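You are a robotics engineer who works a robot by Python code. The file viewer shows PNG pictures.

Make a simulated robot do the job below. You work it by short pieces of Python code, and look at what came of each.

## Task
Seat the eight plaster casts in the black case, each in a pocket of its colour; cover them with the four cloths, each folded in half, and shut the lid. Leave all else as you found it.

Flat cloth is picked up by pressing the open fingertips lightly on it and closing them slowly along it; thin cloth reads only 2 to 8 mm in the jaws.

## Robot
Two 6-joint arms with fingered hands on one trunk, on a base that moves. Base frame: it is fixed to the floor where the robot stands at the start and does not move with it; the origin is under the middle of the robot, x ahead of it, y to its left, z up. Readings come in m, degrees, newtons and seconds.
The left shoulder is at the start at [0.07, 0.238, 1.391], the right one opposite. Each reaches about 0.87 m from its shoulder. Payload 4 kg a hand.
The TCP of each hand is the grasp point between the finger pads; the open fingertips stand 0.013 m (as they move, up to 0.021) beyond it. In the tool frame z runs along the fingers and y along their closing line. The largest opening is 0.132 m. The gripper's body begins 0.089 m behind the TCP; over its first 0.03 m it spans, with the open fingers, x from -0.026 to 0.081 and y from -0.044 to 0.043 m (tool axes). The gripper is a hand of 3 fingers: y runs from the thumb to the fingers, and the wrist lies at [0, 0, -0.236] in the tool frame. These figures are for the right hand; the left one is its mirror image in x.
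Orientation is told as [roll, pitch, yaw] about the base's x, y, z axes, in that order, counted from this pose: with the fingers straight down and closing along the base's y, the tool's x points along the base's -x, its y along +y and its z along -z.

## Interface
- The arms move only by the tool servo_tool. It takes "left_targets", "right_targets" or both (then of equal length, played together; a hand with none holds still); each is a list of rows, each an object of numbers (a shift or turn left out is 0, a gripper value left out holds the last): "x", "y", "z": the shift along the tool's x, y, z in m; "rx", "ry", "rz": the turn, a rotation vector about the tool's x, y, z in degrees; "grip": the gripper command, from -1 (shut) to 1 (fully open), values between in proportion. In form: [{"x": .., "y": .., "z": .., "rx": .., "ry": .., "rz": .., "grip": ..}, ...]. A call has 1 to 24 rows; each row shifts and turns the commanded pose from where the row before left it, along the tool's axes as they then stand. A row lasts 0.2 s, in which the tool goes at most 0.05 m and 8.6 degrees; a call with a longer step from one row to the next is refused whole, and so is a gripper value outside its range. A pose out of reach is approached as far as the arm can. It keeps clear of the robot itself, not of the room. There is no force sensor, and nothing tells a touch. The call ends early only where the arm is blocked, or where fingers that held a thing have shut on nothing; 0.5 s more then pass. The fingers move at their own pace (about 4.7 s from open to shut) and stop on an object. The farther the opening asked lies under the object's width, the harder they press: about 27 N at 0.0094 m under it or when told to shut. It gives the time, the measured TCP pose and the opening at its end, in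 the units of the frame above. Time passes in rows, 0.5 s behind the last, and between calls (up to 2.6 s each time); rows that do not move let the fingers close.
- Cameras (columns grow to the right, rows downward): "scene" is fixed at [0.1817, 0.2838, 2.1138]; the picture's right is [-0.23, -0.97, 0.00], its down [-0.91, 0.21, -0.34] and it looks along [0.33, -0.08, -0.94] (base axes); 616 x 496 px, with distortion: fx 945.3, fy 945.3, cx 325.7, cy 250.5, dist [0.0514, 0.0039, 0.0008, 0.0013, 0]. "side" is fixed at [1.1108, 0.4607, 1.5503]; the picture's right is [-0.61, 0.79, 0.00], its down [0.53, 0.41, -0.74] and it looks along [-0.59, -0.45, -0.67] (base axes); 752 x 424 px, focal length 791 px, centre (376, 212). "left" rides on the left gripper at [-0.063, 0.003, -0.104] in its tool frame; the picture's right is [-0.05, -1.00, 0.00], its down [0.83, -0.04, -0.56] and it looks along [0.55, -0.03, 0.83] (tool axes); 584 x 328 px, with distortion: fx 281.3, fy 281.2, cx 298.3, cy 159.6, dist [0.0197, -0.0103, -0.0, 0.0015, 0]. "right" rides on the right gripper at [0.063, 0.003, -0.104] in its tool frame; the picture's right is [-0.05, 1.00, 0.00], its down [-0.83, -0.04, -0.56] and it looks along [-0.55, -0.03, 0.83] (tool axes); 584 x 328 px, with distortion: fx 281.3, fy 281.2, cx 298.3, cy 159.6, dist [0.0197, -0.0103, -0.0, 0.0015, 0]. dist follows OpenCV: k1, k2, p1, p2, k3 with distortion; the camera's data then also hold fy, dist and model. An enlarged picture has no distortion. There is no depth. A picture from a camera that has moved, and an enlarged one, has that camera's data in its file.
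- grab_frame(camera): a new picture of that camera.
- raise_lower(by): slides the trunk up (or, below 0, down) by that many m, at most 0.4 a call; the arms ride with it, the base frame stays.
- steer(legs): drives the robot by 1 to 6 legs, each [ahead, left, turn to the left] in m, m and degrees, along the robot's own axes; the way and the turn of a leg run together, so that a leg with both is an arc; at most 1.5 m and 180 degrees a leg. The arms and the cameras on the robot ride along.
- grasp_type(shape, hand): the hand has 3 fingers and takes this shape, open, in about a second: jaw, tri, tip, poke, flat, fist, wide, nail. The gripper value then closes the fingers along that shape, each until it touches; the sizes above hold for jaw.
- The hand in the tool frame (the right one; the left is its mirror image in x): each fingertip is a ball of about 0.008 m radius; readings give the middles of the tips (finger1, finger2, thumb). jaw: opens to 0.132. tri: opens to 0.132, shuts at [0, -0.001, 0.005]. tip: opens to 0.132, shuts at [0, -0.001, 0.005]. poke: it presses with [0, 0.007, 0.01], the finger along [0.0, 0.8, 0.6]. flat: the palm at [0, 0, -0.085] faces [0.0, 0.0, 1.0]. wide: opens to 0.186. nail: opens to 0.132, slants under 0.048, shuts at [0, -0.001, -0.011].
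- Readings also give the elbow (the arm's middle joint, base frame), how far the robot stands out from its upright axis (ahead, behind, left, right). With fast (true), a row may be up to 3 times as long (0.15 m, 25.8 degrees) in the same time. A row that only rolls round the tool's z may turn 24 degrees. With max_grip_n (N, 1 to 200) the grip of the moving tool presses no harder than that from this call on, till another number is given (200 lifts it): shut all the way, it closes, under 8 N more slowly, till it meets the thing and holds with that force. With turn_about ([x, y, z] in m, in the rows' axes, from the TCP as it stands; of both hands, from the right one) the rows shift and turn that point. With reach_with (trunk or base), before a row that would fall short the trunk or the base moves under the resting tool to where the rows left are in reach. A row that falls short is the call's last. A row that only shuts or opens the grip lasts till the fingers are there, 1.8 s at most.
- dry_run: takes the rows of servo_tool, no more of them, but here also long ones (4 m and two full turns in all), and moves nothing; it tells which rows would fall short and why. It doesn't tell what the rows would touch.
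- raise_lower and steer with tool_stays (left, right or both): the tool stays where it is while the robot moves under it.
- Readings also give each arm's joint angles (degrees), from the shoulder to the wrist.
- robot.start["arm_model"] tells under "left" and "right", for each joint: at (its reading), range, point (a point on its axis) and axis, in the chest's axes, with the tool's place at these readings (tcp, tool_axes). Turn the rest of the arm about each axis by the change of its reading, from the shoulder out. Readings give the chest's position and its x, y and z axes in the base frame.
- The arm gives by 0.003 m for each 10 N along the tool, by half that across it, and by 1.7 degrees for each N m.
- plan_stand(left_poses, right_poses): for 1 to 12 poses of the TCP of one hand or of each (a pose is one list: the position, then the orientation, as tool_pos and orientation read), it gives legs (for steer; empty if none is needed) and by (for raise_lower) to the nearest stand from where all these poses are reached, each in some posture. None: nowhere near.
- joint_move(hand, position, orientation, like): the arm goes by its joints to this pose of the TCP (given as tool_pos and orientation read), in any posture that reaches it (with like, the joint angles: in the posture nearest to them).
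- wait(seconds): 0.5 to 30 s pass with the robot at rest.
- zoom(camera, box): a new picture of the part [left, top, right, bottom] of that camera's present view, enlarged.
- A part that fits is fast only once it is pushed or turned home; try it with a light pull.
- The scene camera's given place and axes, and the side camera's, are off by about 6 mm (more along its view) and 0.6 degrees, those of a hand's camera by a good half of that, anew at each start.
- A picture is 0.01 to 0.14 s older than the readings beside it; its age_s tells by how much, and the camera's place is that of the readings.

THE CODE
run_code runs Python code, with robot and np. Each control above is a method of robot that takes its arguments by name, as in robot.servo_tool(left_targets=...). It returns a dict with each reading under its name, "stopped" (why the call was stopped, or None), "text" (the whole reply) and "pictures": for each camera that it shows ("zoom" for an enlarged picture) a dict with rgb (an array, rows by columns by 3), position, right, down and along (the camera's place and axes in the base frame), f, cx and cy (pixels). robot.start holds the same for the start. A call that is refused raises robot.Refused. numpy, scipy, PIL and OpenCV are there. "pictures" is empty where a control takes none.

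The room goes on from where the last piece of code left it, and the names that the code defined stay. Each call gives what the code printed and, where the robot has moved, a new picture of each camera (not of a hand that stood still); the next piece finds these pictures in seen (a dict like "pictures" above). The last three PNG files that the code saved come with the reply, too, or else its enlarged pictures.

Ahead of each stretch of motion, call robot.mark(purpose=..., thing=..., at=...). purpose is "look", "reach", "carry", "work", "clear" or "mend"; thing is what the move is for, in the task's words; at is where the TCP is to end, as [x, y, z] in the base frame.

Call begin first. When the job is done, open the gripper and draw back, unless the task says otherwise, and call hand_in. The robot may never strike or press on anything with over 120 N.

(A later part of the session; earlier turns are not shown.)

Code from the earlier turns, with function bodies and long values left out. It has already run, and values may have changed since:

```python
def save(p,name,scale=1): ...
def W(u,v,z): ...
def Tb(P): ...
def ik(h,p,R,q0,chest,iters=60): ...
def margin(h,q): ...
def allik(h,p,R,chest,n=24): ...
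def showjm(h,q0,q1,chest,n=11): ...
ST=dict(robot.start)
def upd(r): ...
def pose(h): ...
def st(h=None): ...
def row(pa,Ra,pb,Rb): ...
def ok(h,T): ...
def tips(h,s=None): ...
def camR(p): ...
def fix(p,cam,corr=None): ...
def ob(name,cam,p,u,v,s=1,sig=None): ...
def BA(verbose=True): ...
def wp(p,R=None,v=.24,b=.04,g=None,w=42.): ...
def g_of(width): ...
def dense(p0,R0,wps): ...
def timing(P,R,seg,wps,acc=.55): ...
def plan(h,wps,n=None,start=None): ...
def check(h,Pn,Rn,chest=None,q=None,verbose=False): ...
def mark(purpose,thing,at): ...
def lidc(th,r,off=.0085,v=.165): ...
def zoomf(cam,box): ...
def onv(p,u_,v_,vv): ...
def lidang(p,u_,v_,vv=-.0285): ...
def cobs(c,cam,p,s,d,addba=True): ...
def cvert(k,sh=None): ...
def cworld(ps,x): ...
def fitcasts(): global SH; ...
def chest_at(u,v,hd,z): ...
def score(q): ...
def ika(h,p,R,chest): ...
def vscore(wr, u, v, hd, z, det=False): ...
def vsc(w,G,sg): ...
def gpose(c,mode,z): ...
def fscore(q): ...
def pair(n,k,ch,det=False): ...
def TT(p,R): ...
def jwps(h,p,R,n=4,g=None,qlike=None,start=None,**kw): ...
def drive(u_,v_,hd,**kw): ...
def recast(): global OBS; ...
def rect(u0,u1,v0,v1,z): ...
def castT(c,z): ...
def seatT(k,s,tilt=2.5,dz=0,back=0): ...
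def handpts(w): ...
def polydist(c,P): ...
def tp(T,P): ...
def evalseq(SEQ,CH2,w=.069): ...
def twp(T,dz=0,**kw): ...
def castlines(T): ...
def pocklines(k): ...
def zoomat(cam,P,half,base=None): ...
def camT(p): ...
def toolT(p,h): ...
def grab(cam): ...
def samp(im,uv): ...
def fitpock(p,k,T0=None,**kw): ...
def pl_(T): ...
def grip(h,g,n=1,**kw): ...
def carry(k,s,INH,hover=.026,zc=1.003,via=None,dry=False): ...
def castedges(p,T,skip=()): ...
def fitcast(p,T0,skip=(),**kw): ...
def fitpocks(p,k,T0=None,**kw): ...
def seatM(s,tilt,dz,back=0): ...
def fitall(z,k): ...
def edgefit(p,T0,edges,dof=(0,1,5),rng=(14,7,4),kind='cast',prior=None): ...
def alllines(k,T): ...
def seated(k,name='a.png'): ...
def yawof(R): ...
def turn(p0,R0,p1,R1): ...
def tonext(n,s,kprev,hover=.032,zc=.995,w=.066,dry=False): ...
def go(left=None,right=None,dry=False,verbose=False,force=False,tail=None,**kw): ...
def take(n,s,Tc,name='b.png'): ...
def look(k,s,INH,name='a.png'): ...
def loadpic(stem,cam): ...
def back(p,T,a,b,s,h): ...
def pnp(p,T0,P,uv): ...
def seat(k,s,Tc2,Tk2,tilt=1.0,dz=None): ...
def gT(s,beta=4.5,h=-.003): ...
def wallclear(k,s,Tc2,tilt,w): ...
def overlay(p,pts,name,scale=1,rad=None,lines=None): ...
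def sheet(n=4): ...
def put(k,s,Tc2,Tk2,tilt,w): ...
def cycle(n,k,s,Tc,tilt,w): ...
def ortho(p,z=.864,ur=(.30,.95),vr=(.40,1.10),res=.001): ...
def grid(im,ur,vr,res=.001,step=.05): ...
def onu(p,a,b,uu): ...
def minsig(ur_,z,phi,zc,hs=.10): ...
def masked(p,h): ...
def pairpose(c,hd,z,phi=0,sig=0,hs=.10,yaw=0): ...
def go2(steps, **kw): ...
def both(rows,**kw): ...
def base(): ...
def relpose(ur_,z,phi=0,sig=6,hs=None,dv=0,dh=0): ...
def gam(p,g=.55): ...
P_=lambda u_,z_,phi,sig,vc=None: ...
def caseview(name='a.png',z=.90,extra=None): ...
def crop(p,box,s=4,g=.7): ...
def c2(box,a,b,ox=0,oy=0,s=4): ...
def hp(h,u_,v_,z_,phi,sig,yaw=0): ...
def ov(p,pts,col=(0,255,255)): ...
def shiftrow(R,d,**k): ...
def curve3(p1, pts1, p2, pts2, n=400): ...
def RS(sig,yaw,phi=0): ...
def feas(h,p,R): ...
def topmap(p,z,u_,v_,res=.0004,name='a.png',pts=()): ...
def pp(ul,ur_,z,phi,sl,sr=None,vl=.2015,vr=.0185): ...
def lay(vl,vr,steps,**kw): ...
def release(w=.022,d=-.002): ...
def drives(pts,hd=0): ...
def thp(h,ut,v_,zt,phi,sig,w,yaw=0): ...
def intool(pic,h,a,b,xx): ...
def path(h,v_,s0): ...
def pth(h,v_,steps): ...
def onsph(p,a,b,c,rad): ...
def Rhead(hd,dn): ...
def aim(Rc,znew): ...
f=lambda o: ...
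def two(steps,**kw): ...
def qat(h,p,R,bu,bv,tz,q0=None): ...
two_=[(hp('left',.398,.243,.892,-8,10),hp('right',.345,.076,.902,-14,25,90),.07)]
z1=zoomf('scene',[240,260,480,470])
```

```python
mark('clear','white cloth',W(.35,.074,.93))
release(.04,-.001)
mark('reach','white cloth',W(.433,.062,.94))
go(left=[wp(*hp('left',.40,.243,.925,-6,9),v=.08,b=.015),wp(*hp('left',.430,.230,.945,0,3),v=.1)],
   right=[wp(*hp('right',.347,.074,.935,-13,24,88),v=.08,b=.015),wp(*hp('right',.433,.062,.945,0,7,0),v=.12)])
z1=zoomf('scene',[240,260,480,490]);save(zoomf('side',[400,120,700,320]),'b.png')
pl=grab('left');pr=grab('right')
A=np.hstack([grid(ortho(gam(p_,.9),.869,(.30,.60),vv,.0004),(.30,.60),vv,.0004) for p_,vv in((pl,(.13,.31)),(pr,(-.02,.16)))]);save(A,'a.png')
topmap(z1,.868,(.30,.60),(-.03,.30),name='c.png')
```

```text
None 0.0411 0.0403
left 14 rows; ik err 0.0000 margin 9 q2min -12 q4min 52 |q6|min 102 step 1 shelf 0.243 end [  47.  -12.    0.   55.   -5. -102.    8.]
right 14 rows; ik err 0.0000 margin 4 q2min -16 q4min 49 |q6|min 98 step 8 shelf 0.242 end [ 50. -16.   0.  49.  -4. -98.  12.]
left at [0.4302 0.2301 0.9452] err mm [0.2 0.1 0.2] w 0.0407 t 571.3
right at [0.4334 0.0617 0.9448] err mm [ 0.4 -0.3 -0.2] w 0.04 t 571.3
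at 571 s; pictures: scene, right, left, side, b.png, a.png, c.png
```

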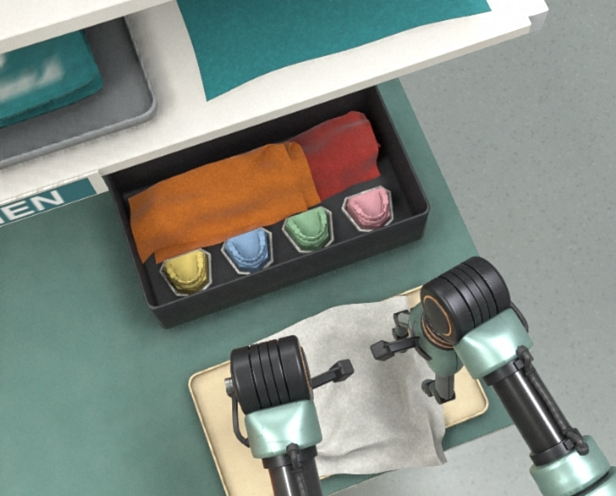

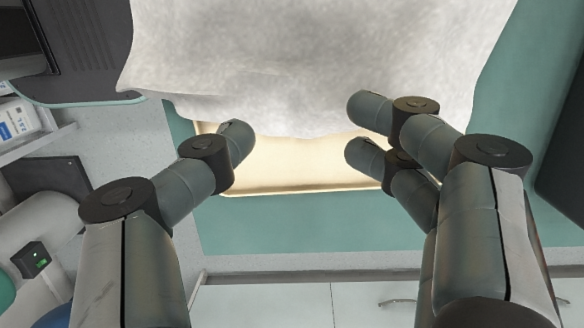

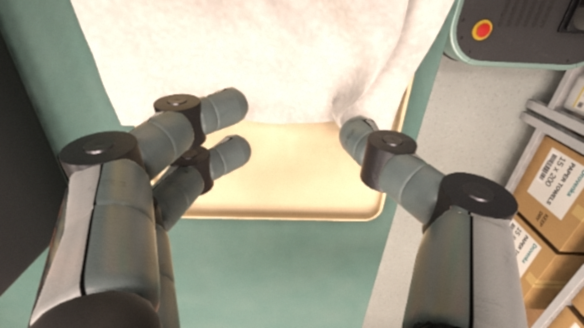

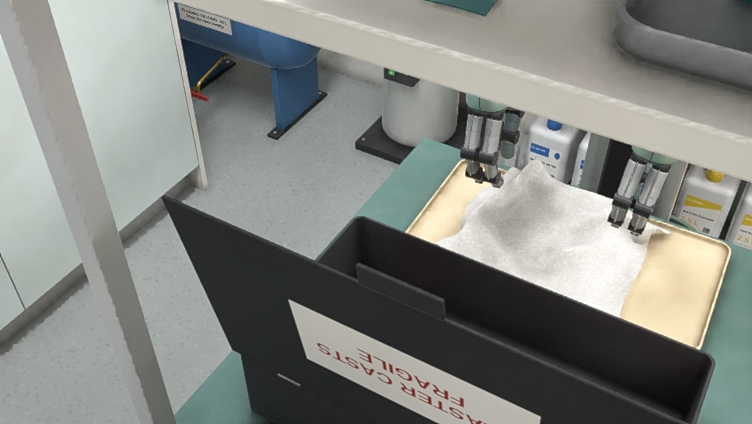

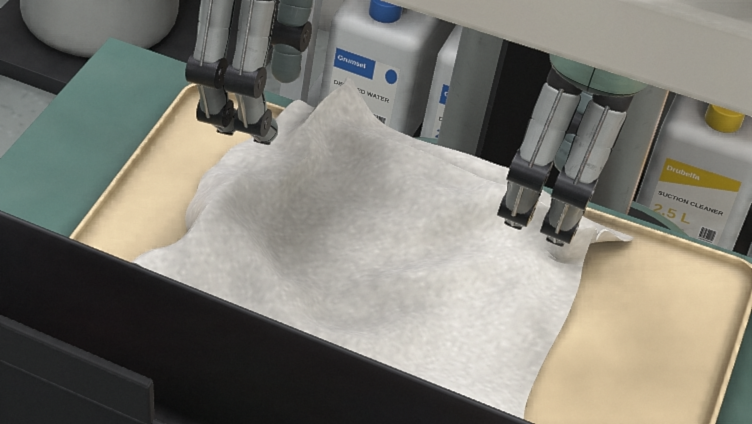

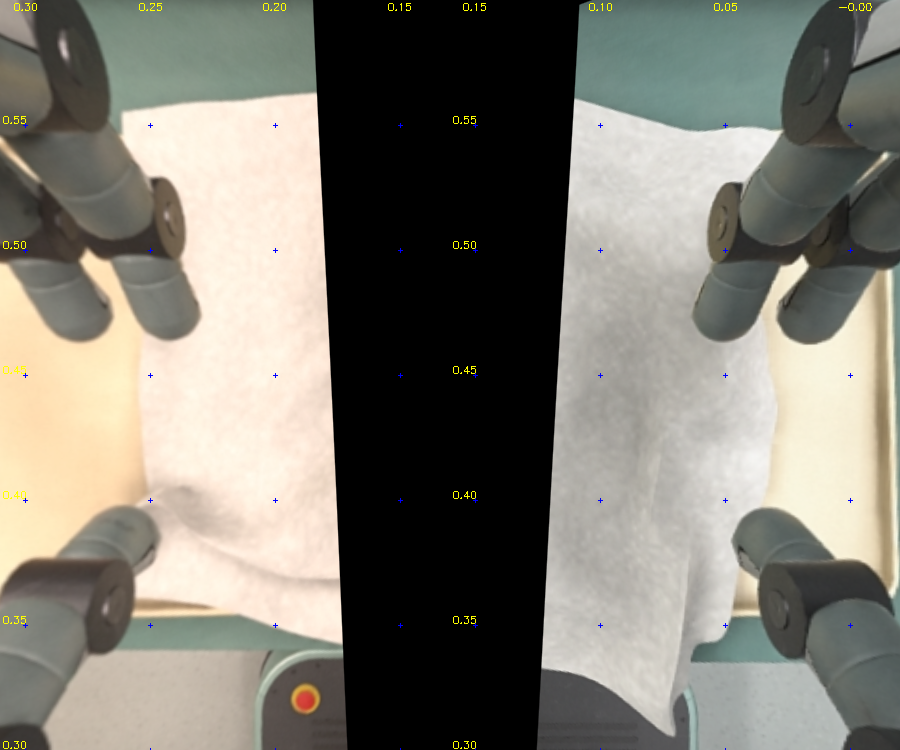

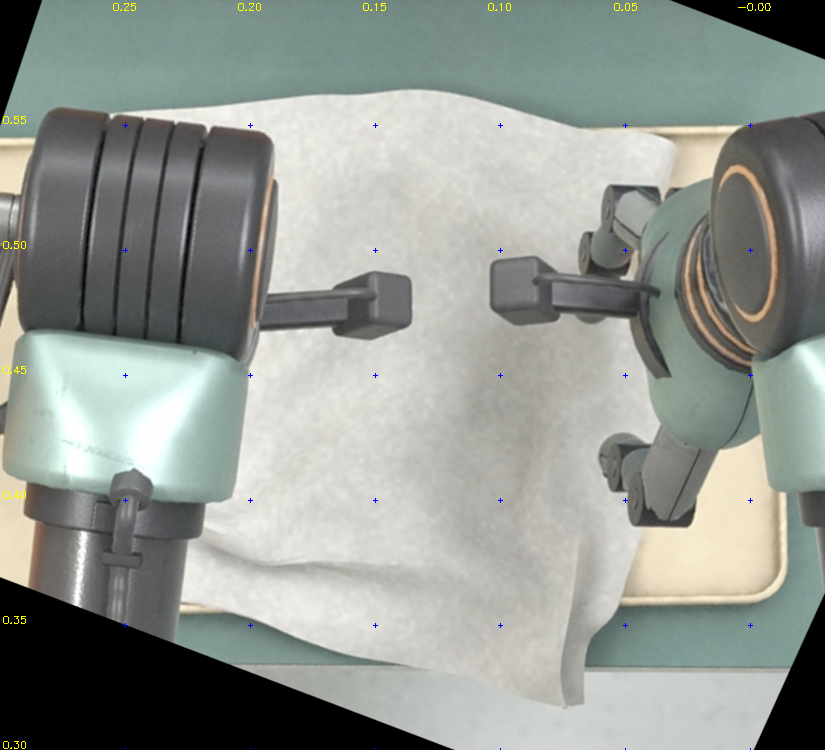

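```python
zl=zoomf('left',[250,10,450,150]);save(zl,'a.png',1.6);zs=zoomf('side',[580,180,700,270]);save(zs,'b.png',1.2);zr=zoomf('right',[100,0,380,160]);save(zr,'c.png',1.6)
```

```text
at 571 s; pictures: a.png, b.png, c.png
```

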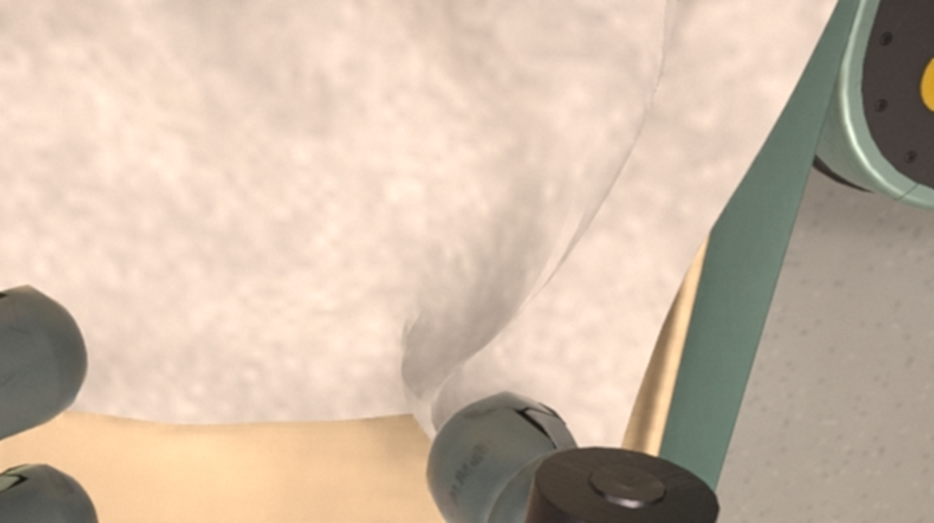

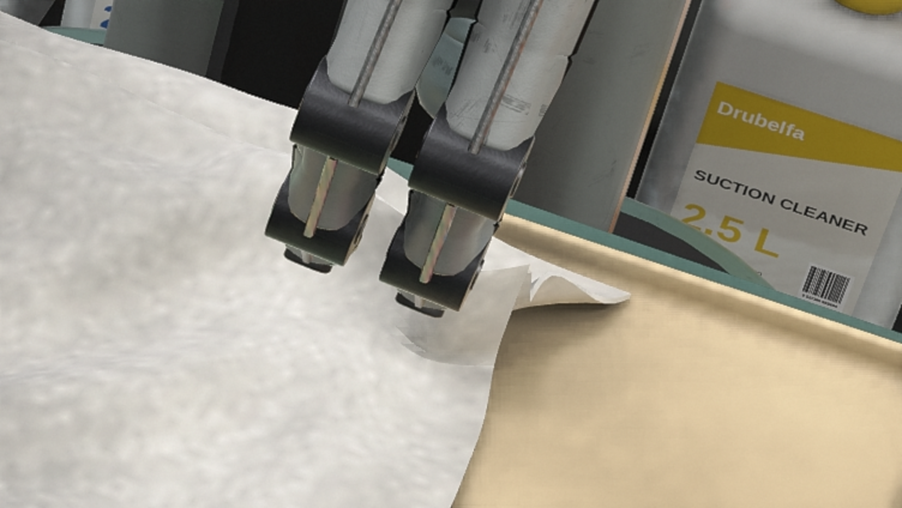

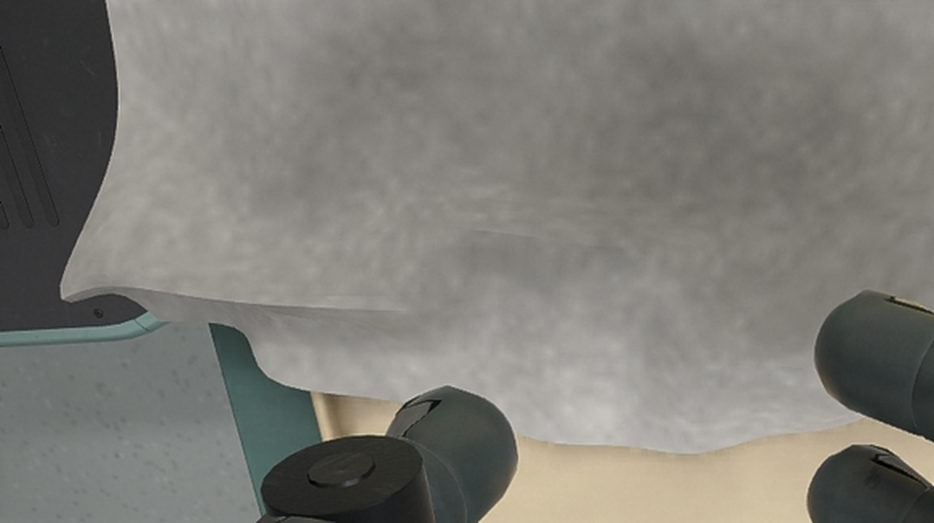

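```python
mark('reach','white cloth',W(.441,.060,.878))
go(left=[wp(*hp('left',.437,.224,.90,0,1),v=.1,b=.01),wp(*hp('left',.436,.224,.878,0,1),v=.05)],
   right=[wp(*hp('right',.440,.060,.90,0,4),v=.1,b=.01),wp(*hp('right',.440,.060,.878,0,2),v=.05)])
print(Tb(tips('left')).round(4),Tb(tips('right')).round(4))
pl=grab('left');pr=grab('right');save(np.vstack([pl['rgb'],pr['rgb']]),'a.png',1.6)
```

```text
left 5 rows; ik err 0.0000 margin 10 q2min -13 q4min 39 |q6|min 89 step 5 shelf 0.252 end [ 49. -13.   0.  39.  -7. -89.  10.]
right 5 rows; ik err 0.0000 margin 7 q2min -16 q4min 25 |q6|min 82 step 6 shelf 0.251 end [ 56. -16.   0.  25.  -7. -82.  14.]
left at [0.4363 0.2244 0.8795] err mm [0.3 0.4 1.5] w 0.0407 t 572.6
right at [0.4412 0.0598 0.8795] err mm [ 1.2 -0.2  1.5] w 0.04 t 572.6
[[0.4656 0.2126 0.8746]
 [0.4638 0.2363 0.8743]
 [0.4072 0.2246 0.8753]] [[0.4686 0.0727 0.8753]
 [0.4673 0.048  0.8738]
 [0.4117 0.0601 0.8761]]
at 573 s; pictures: scene, right, left, side, a.png
```

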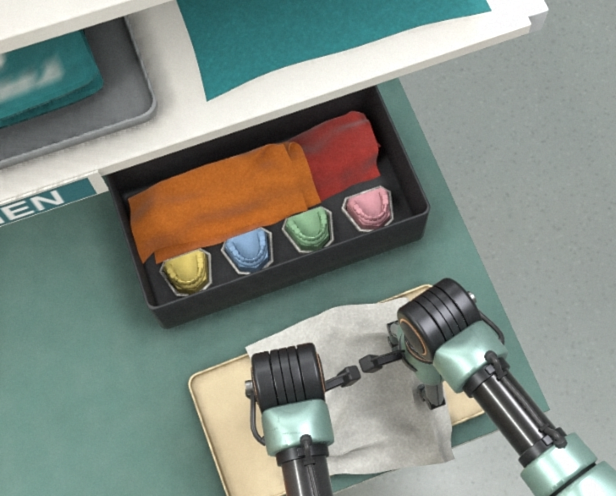

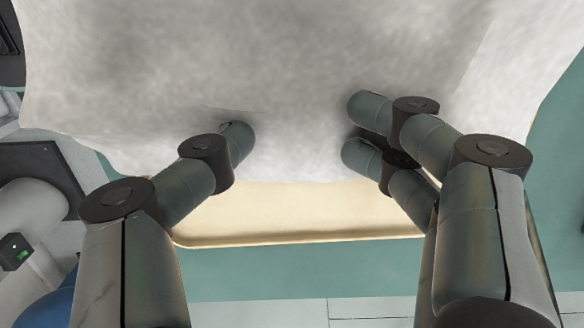

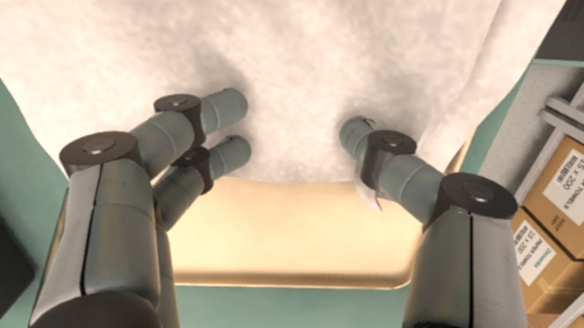

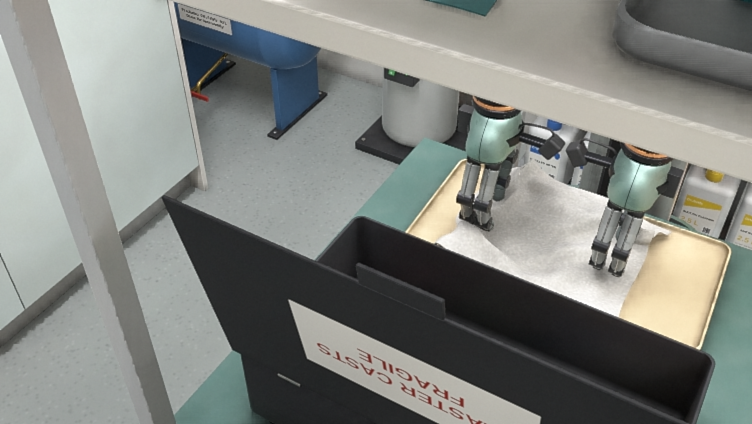

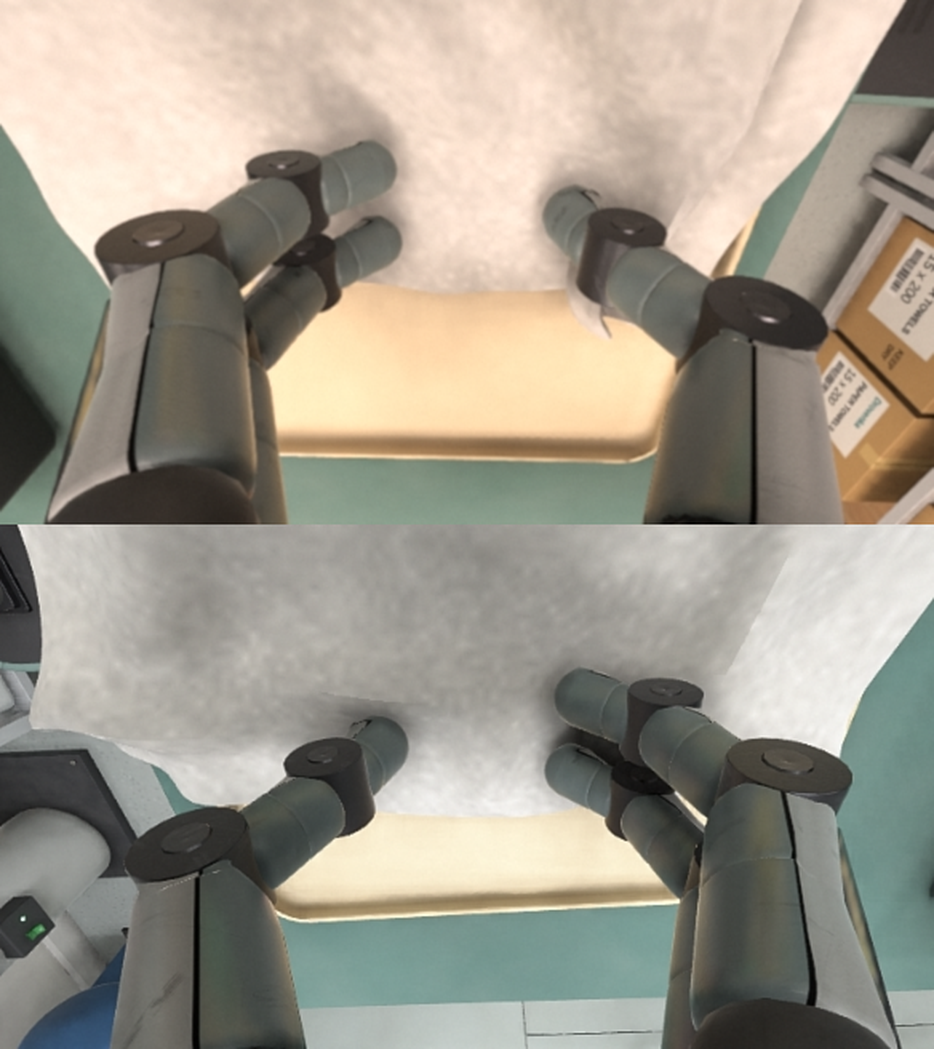

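```python
mark('work','white cloth',W(.441,.060,.878))
both([dict(grip=-1.)]*3)
print(np.array(ST['left_fingertips']).round(4),np.array(ST['right_fingertips']).round(4))
pl=grab('left');pr=grab('right');save(np.vstack([pl['rgb'],pr['rgb']]),'a.png',1.6);save(zoomf('side',[400,120,700,320]),'b.png')
```

```text
[[-0.0119  0.0075  0.0063]
 [ 0.0124  0.0052  0.0014]
 [-0.001   0.0049  0.0001]] [[ 0.0118  0.0061  0.0049]
 [-0.0117  0.012   0.0032]
 [ 0.0002 -0.0003  0.003 ]]
at 575 s; pictures: scene, right, left, side, a.png, b.png
```

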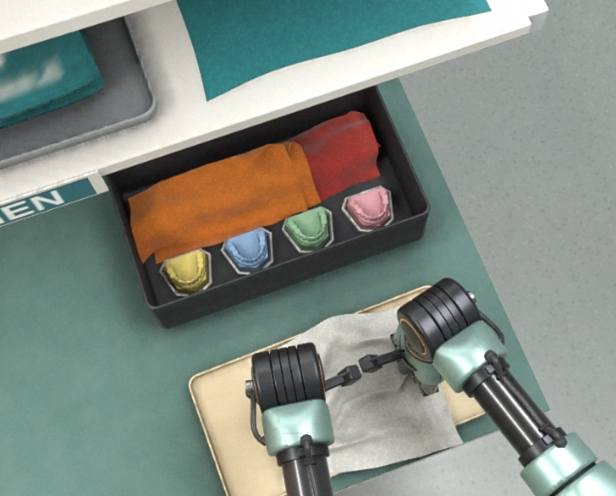

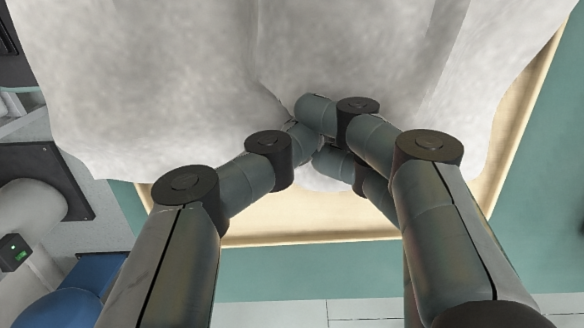

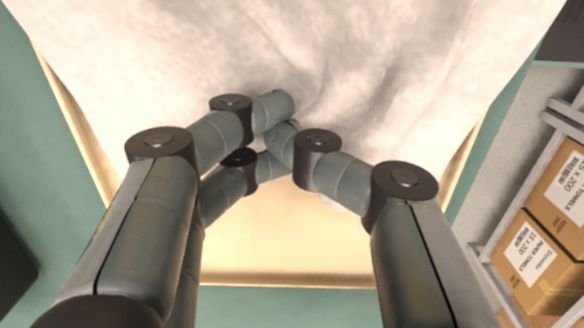

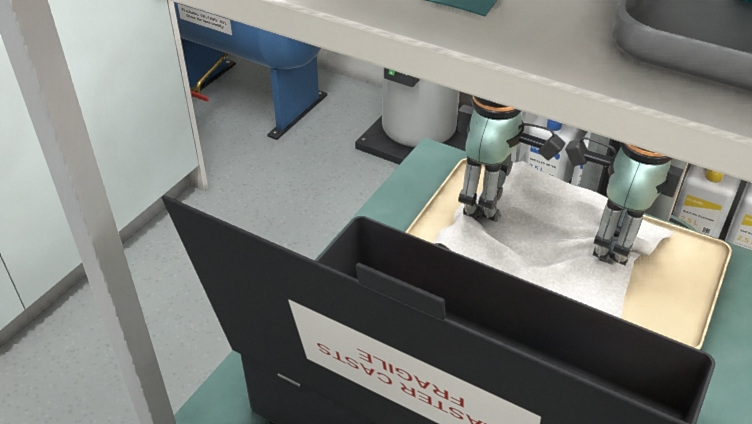

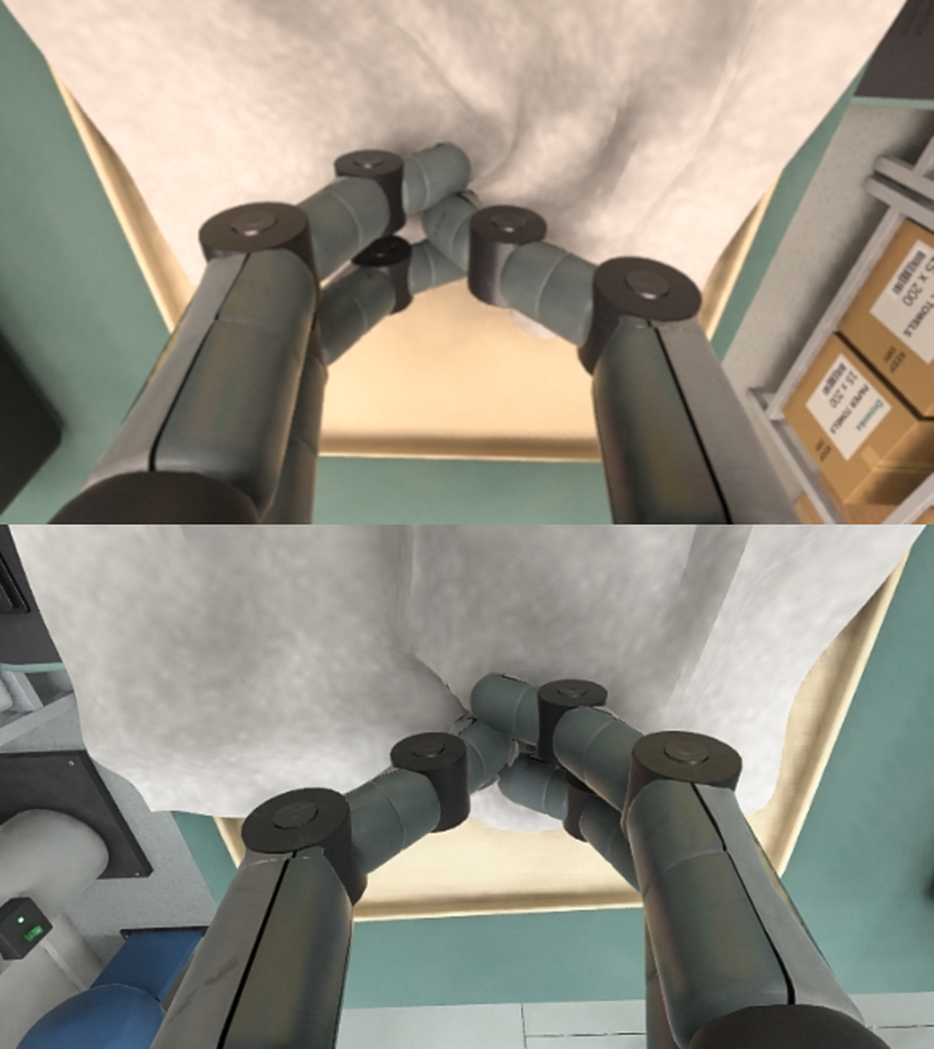

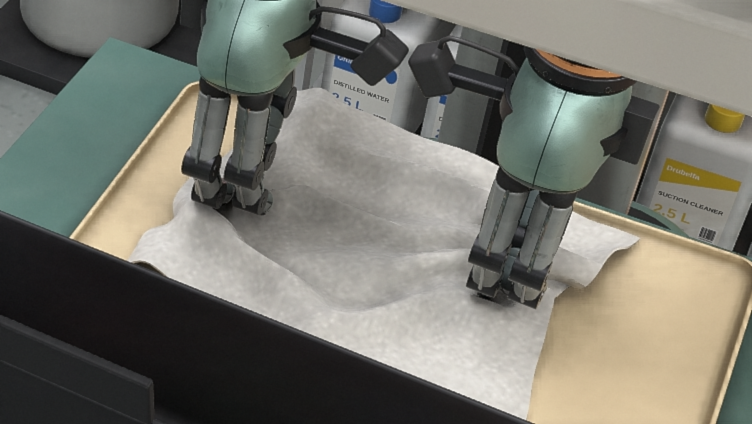

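```python
mark('carry','white cloth',W(.44,.056,.915))
go(left=[wp(*hp('left',.437,.224,.917,1,2),v=.06)],right=[wp(*hp('right',.440,.058,.917,1,4),v=.06)])
print(np.array(ST['left_fingertips']).round(4),np.array(ST['right_fingertips']).round(4))
pl=grab('left');pr=grab('right');save(np.vstack([pl['rgb'],pr['rgb']]),'a.png',1.6);save(zoomf('side',[400,120,700,320]),'b.png')
```

```text
left 4 rows; ik err 0.0000 margin 10 q2min -13 q4min 42 |q6|min 91 step 2 shelf 0.262 end [ 48. -13.   0.  49.  -7. -96.   9.]
right 4 rows; ik err 0.0000 margin 7 q2min -16 q4min 30 |q6|min 85 step 5 shelf 0.260 end [ 51. -16.   0.  41.  -7. -92.  12.]
left at [0.4369 0.2252 0.9149] err mm [-0.1  1.2 -2.1] w 0.0 t 576.6
right at [0.4386 0.0574 0.9153] err mm [-1.4 -0.6 -1.7] w 0.0 t 576.6
[[-0.0129 -0.0055  0.0014]
 [ 0.0118  0.0072  0.0036]
 [-0.001   0.0049  0.0001]] [[ 0.0121  0.005   0.0048]
 [-0.0117  0.012   0.0032]
 [ 0.0005 -0.0002  0.0017]]
at 577 s; pictures: scene, right, left, side, a.png, b.png
```

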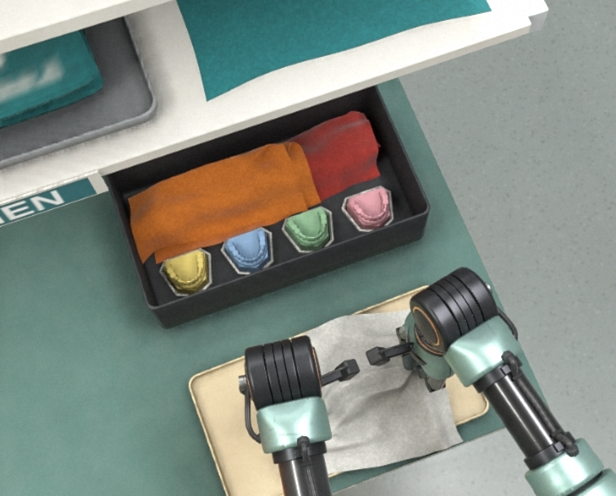

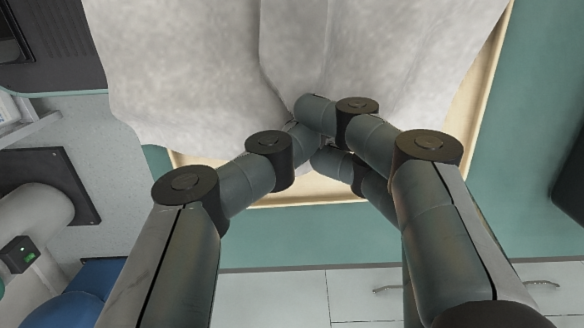

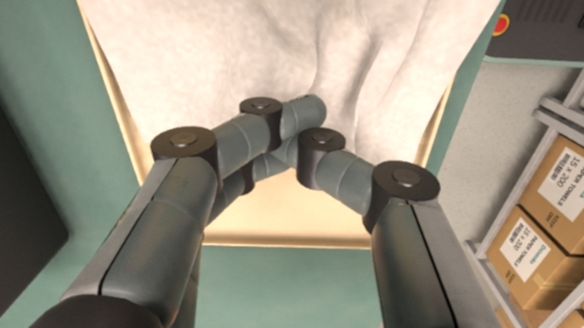

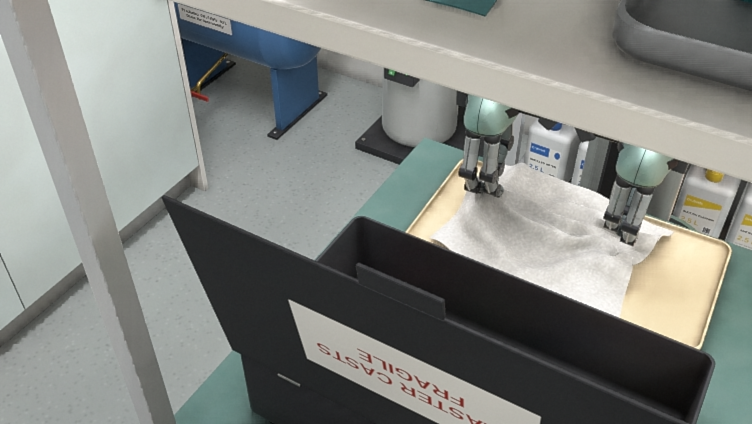

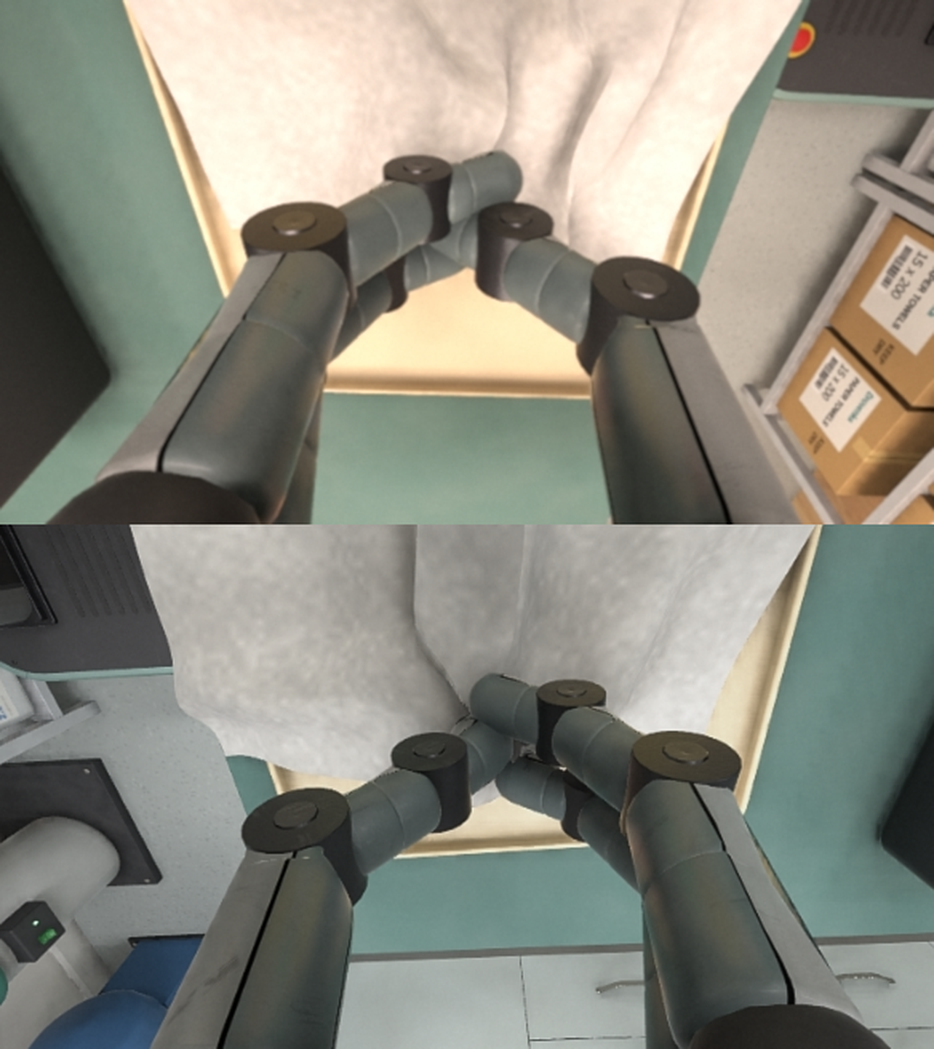

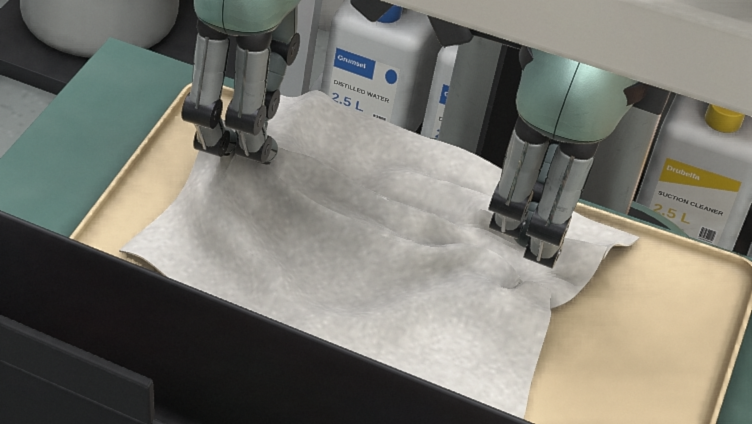

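```python
mark('mend','white cloth',W(.437,.222,.93))
go(left=[wp(*hp('left',.437,.222,.935,0,2),v=.04,g=g_of(.046))],tail=[dict(grip=g_of(.046))]*2)
pl=grab('left');save(pl,'a.png',1.8)
topmap(pl,.869,(.32,.58),(.14,.30),res=.0003,name='b.png');zs=zoomf('side',[560,170,700,300]);save(zs,'c.png',1.3)
```

```text
left 3 rows; ik err 0.0000 margin 10 q2min -13 q4min 49 |q6|min 97 step 1 shelf 0.246 end [ 49. -13.   0.  50.  -7. -99.   9.]
left at [0.4367 0.222  0.9345] err mm [-0.3  0.  -0.5] w 0.0462 t 578.4
at 578 s; pictures: scene, left, side, a.png, b.png, c.png
```

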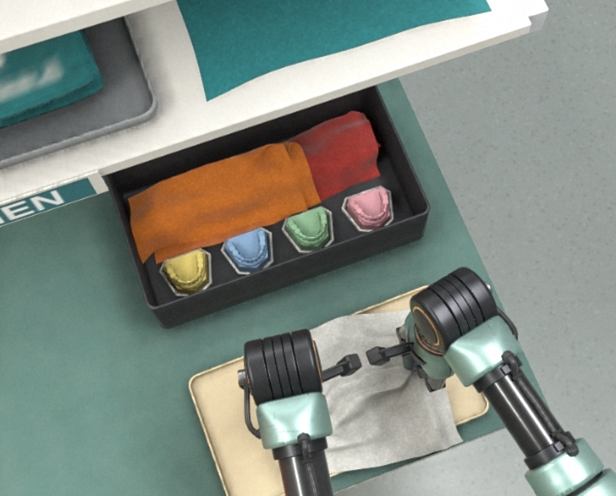

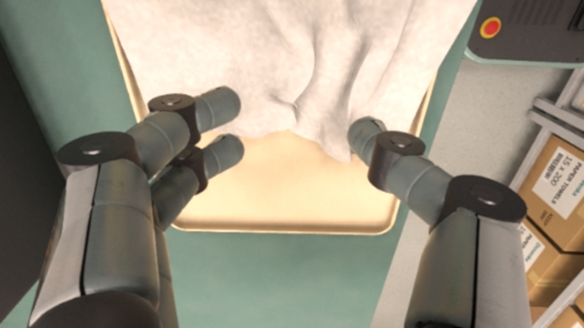

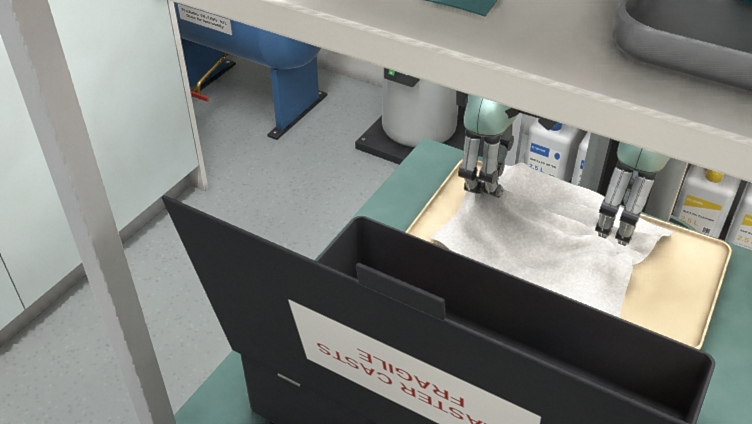

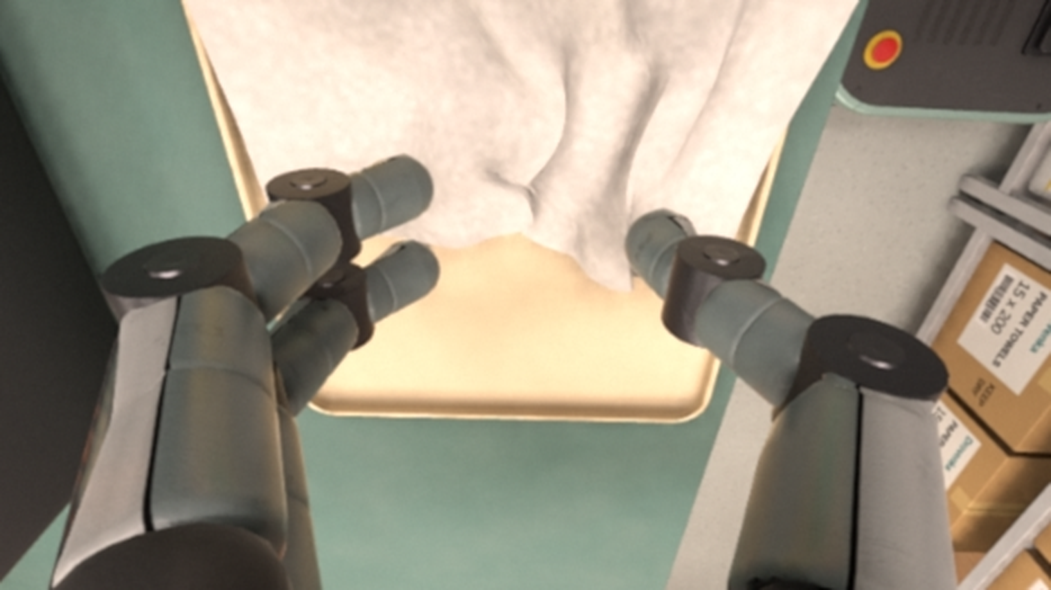

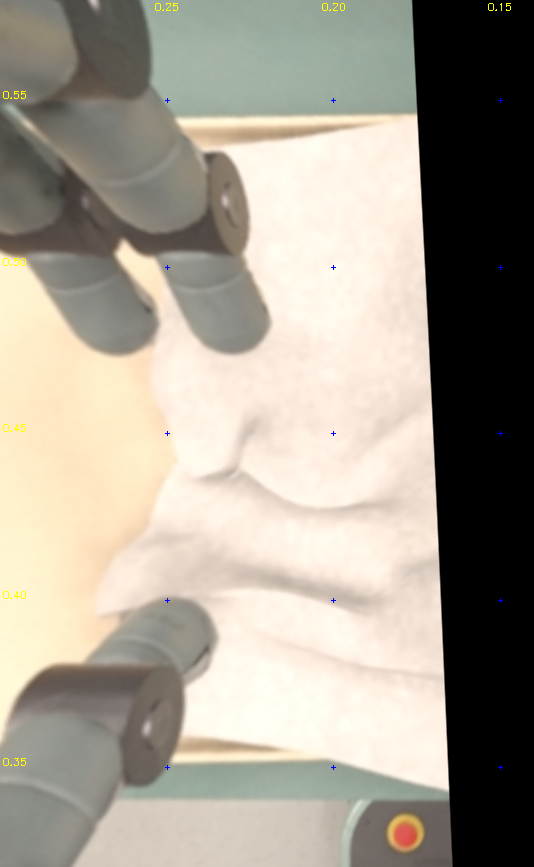

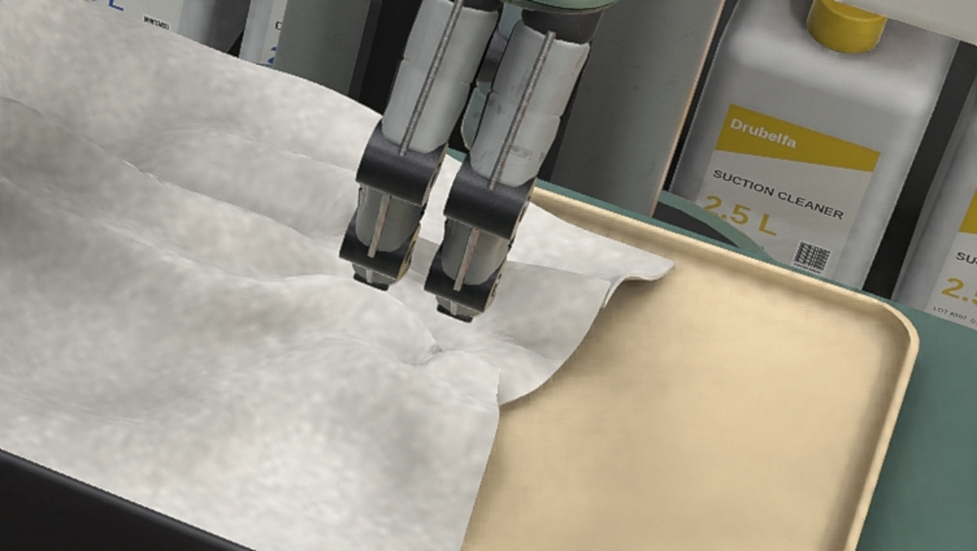

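```python
mark('mend','white cloth',W(.4325,.222,.878))
go(left=[wp(*hp('left',.4325,.222,.90,2,1),v=.06,b=.01,g=g_of(.027)),wp(*hp('left',.4325,.222,.8775,2,1),v=.04)])
print(Tb(tips('left')).round(4))
pl=grab('left');save(pl,'a.png',1.8);save(zoomf('side',[560,170,700,300]),'c.png',1.3)
```

```text
left 6 rows; ik err 0.0000 margin 9 q2min -14 q4min 46 |q6|min 90 step 2 shelf 0.257 end [ 45. -13.   0.  46.  -9. -90.   9.]
left at [0.4322 0.2216 0.8785] err mm [-0.3 -0.4  1. ] w 0.0263 t 580.1
[[0.4501 0.209  0.8761]
 [0.4517 0.2332 0.8743]
 [0.4142 0.221  0.8758]]
at 580 s; pictures: scene, left, side, a.png, c.png
```

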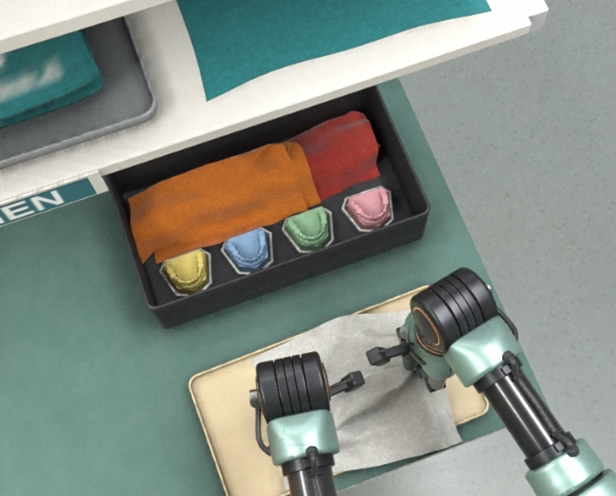

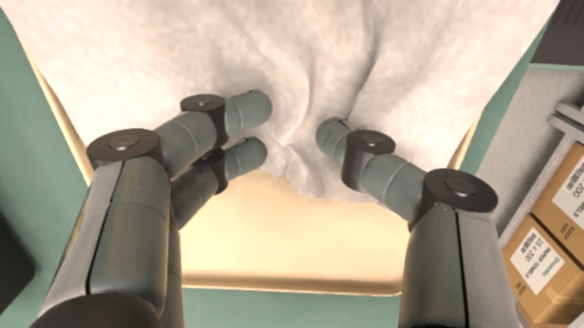

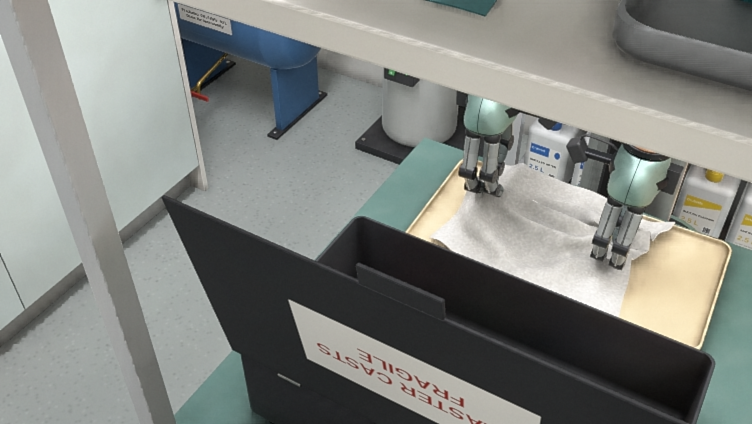

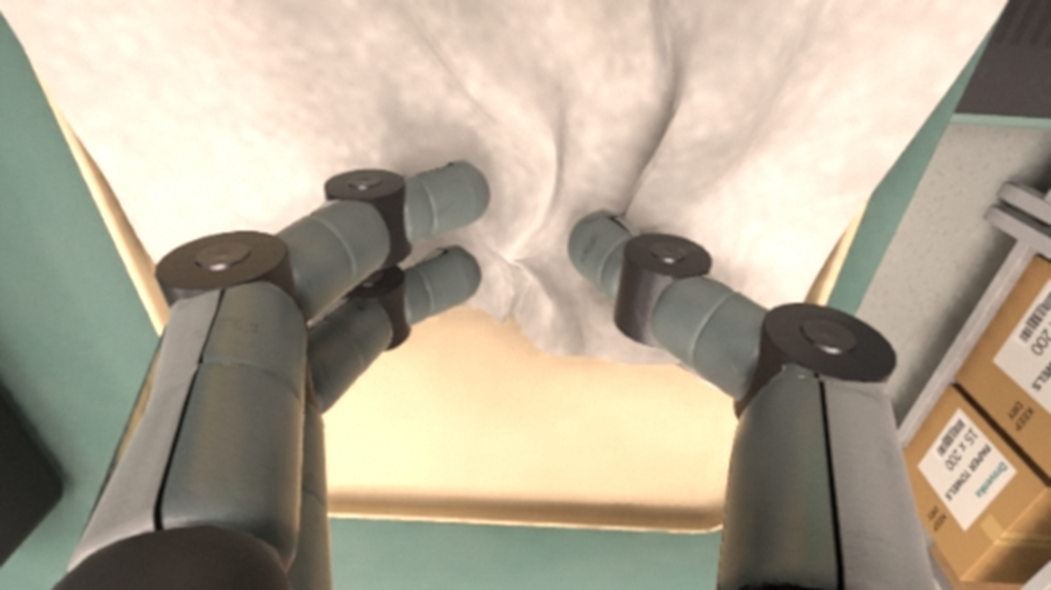

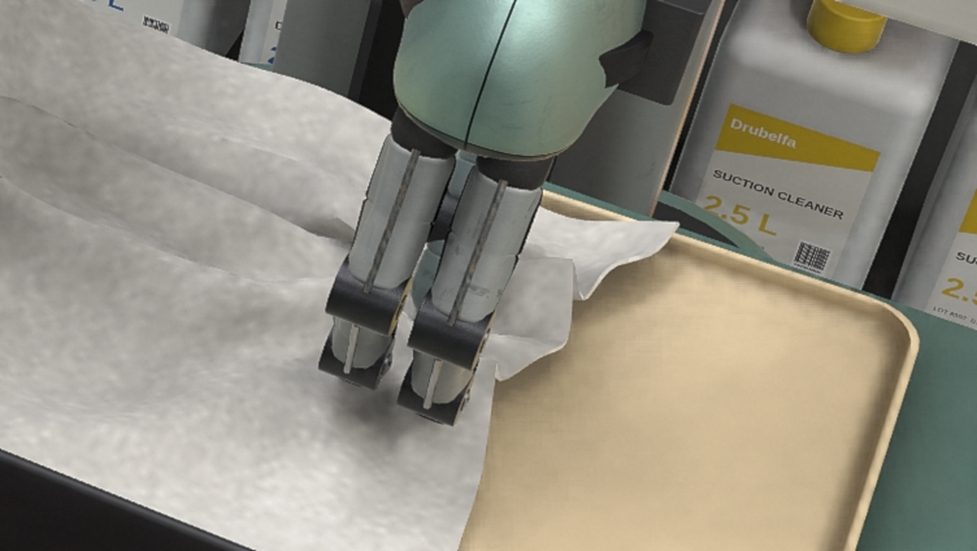

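```python
upd(robot.servo_tool(left_targets=[dict(z=.001),dict(grip=-1.),dict(grip=-1.),dict(grip=-1.)]))
print(np.array(ST['left_fingertips']).round(4))
pl=grab('left');save(pl,'a.png',1.8);save(zoomf('side',[560,170,700,300]),'c.png',1.3)
```

```text
[[-0.0116  0.0088  0.0034]
 [ 0.0116  0.0102  0.0022]
 [ 0.0001 -0.0064 -0.0003]]
at 582 s; pictures: scene, left, side, a.png, c.png
```

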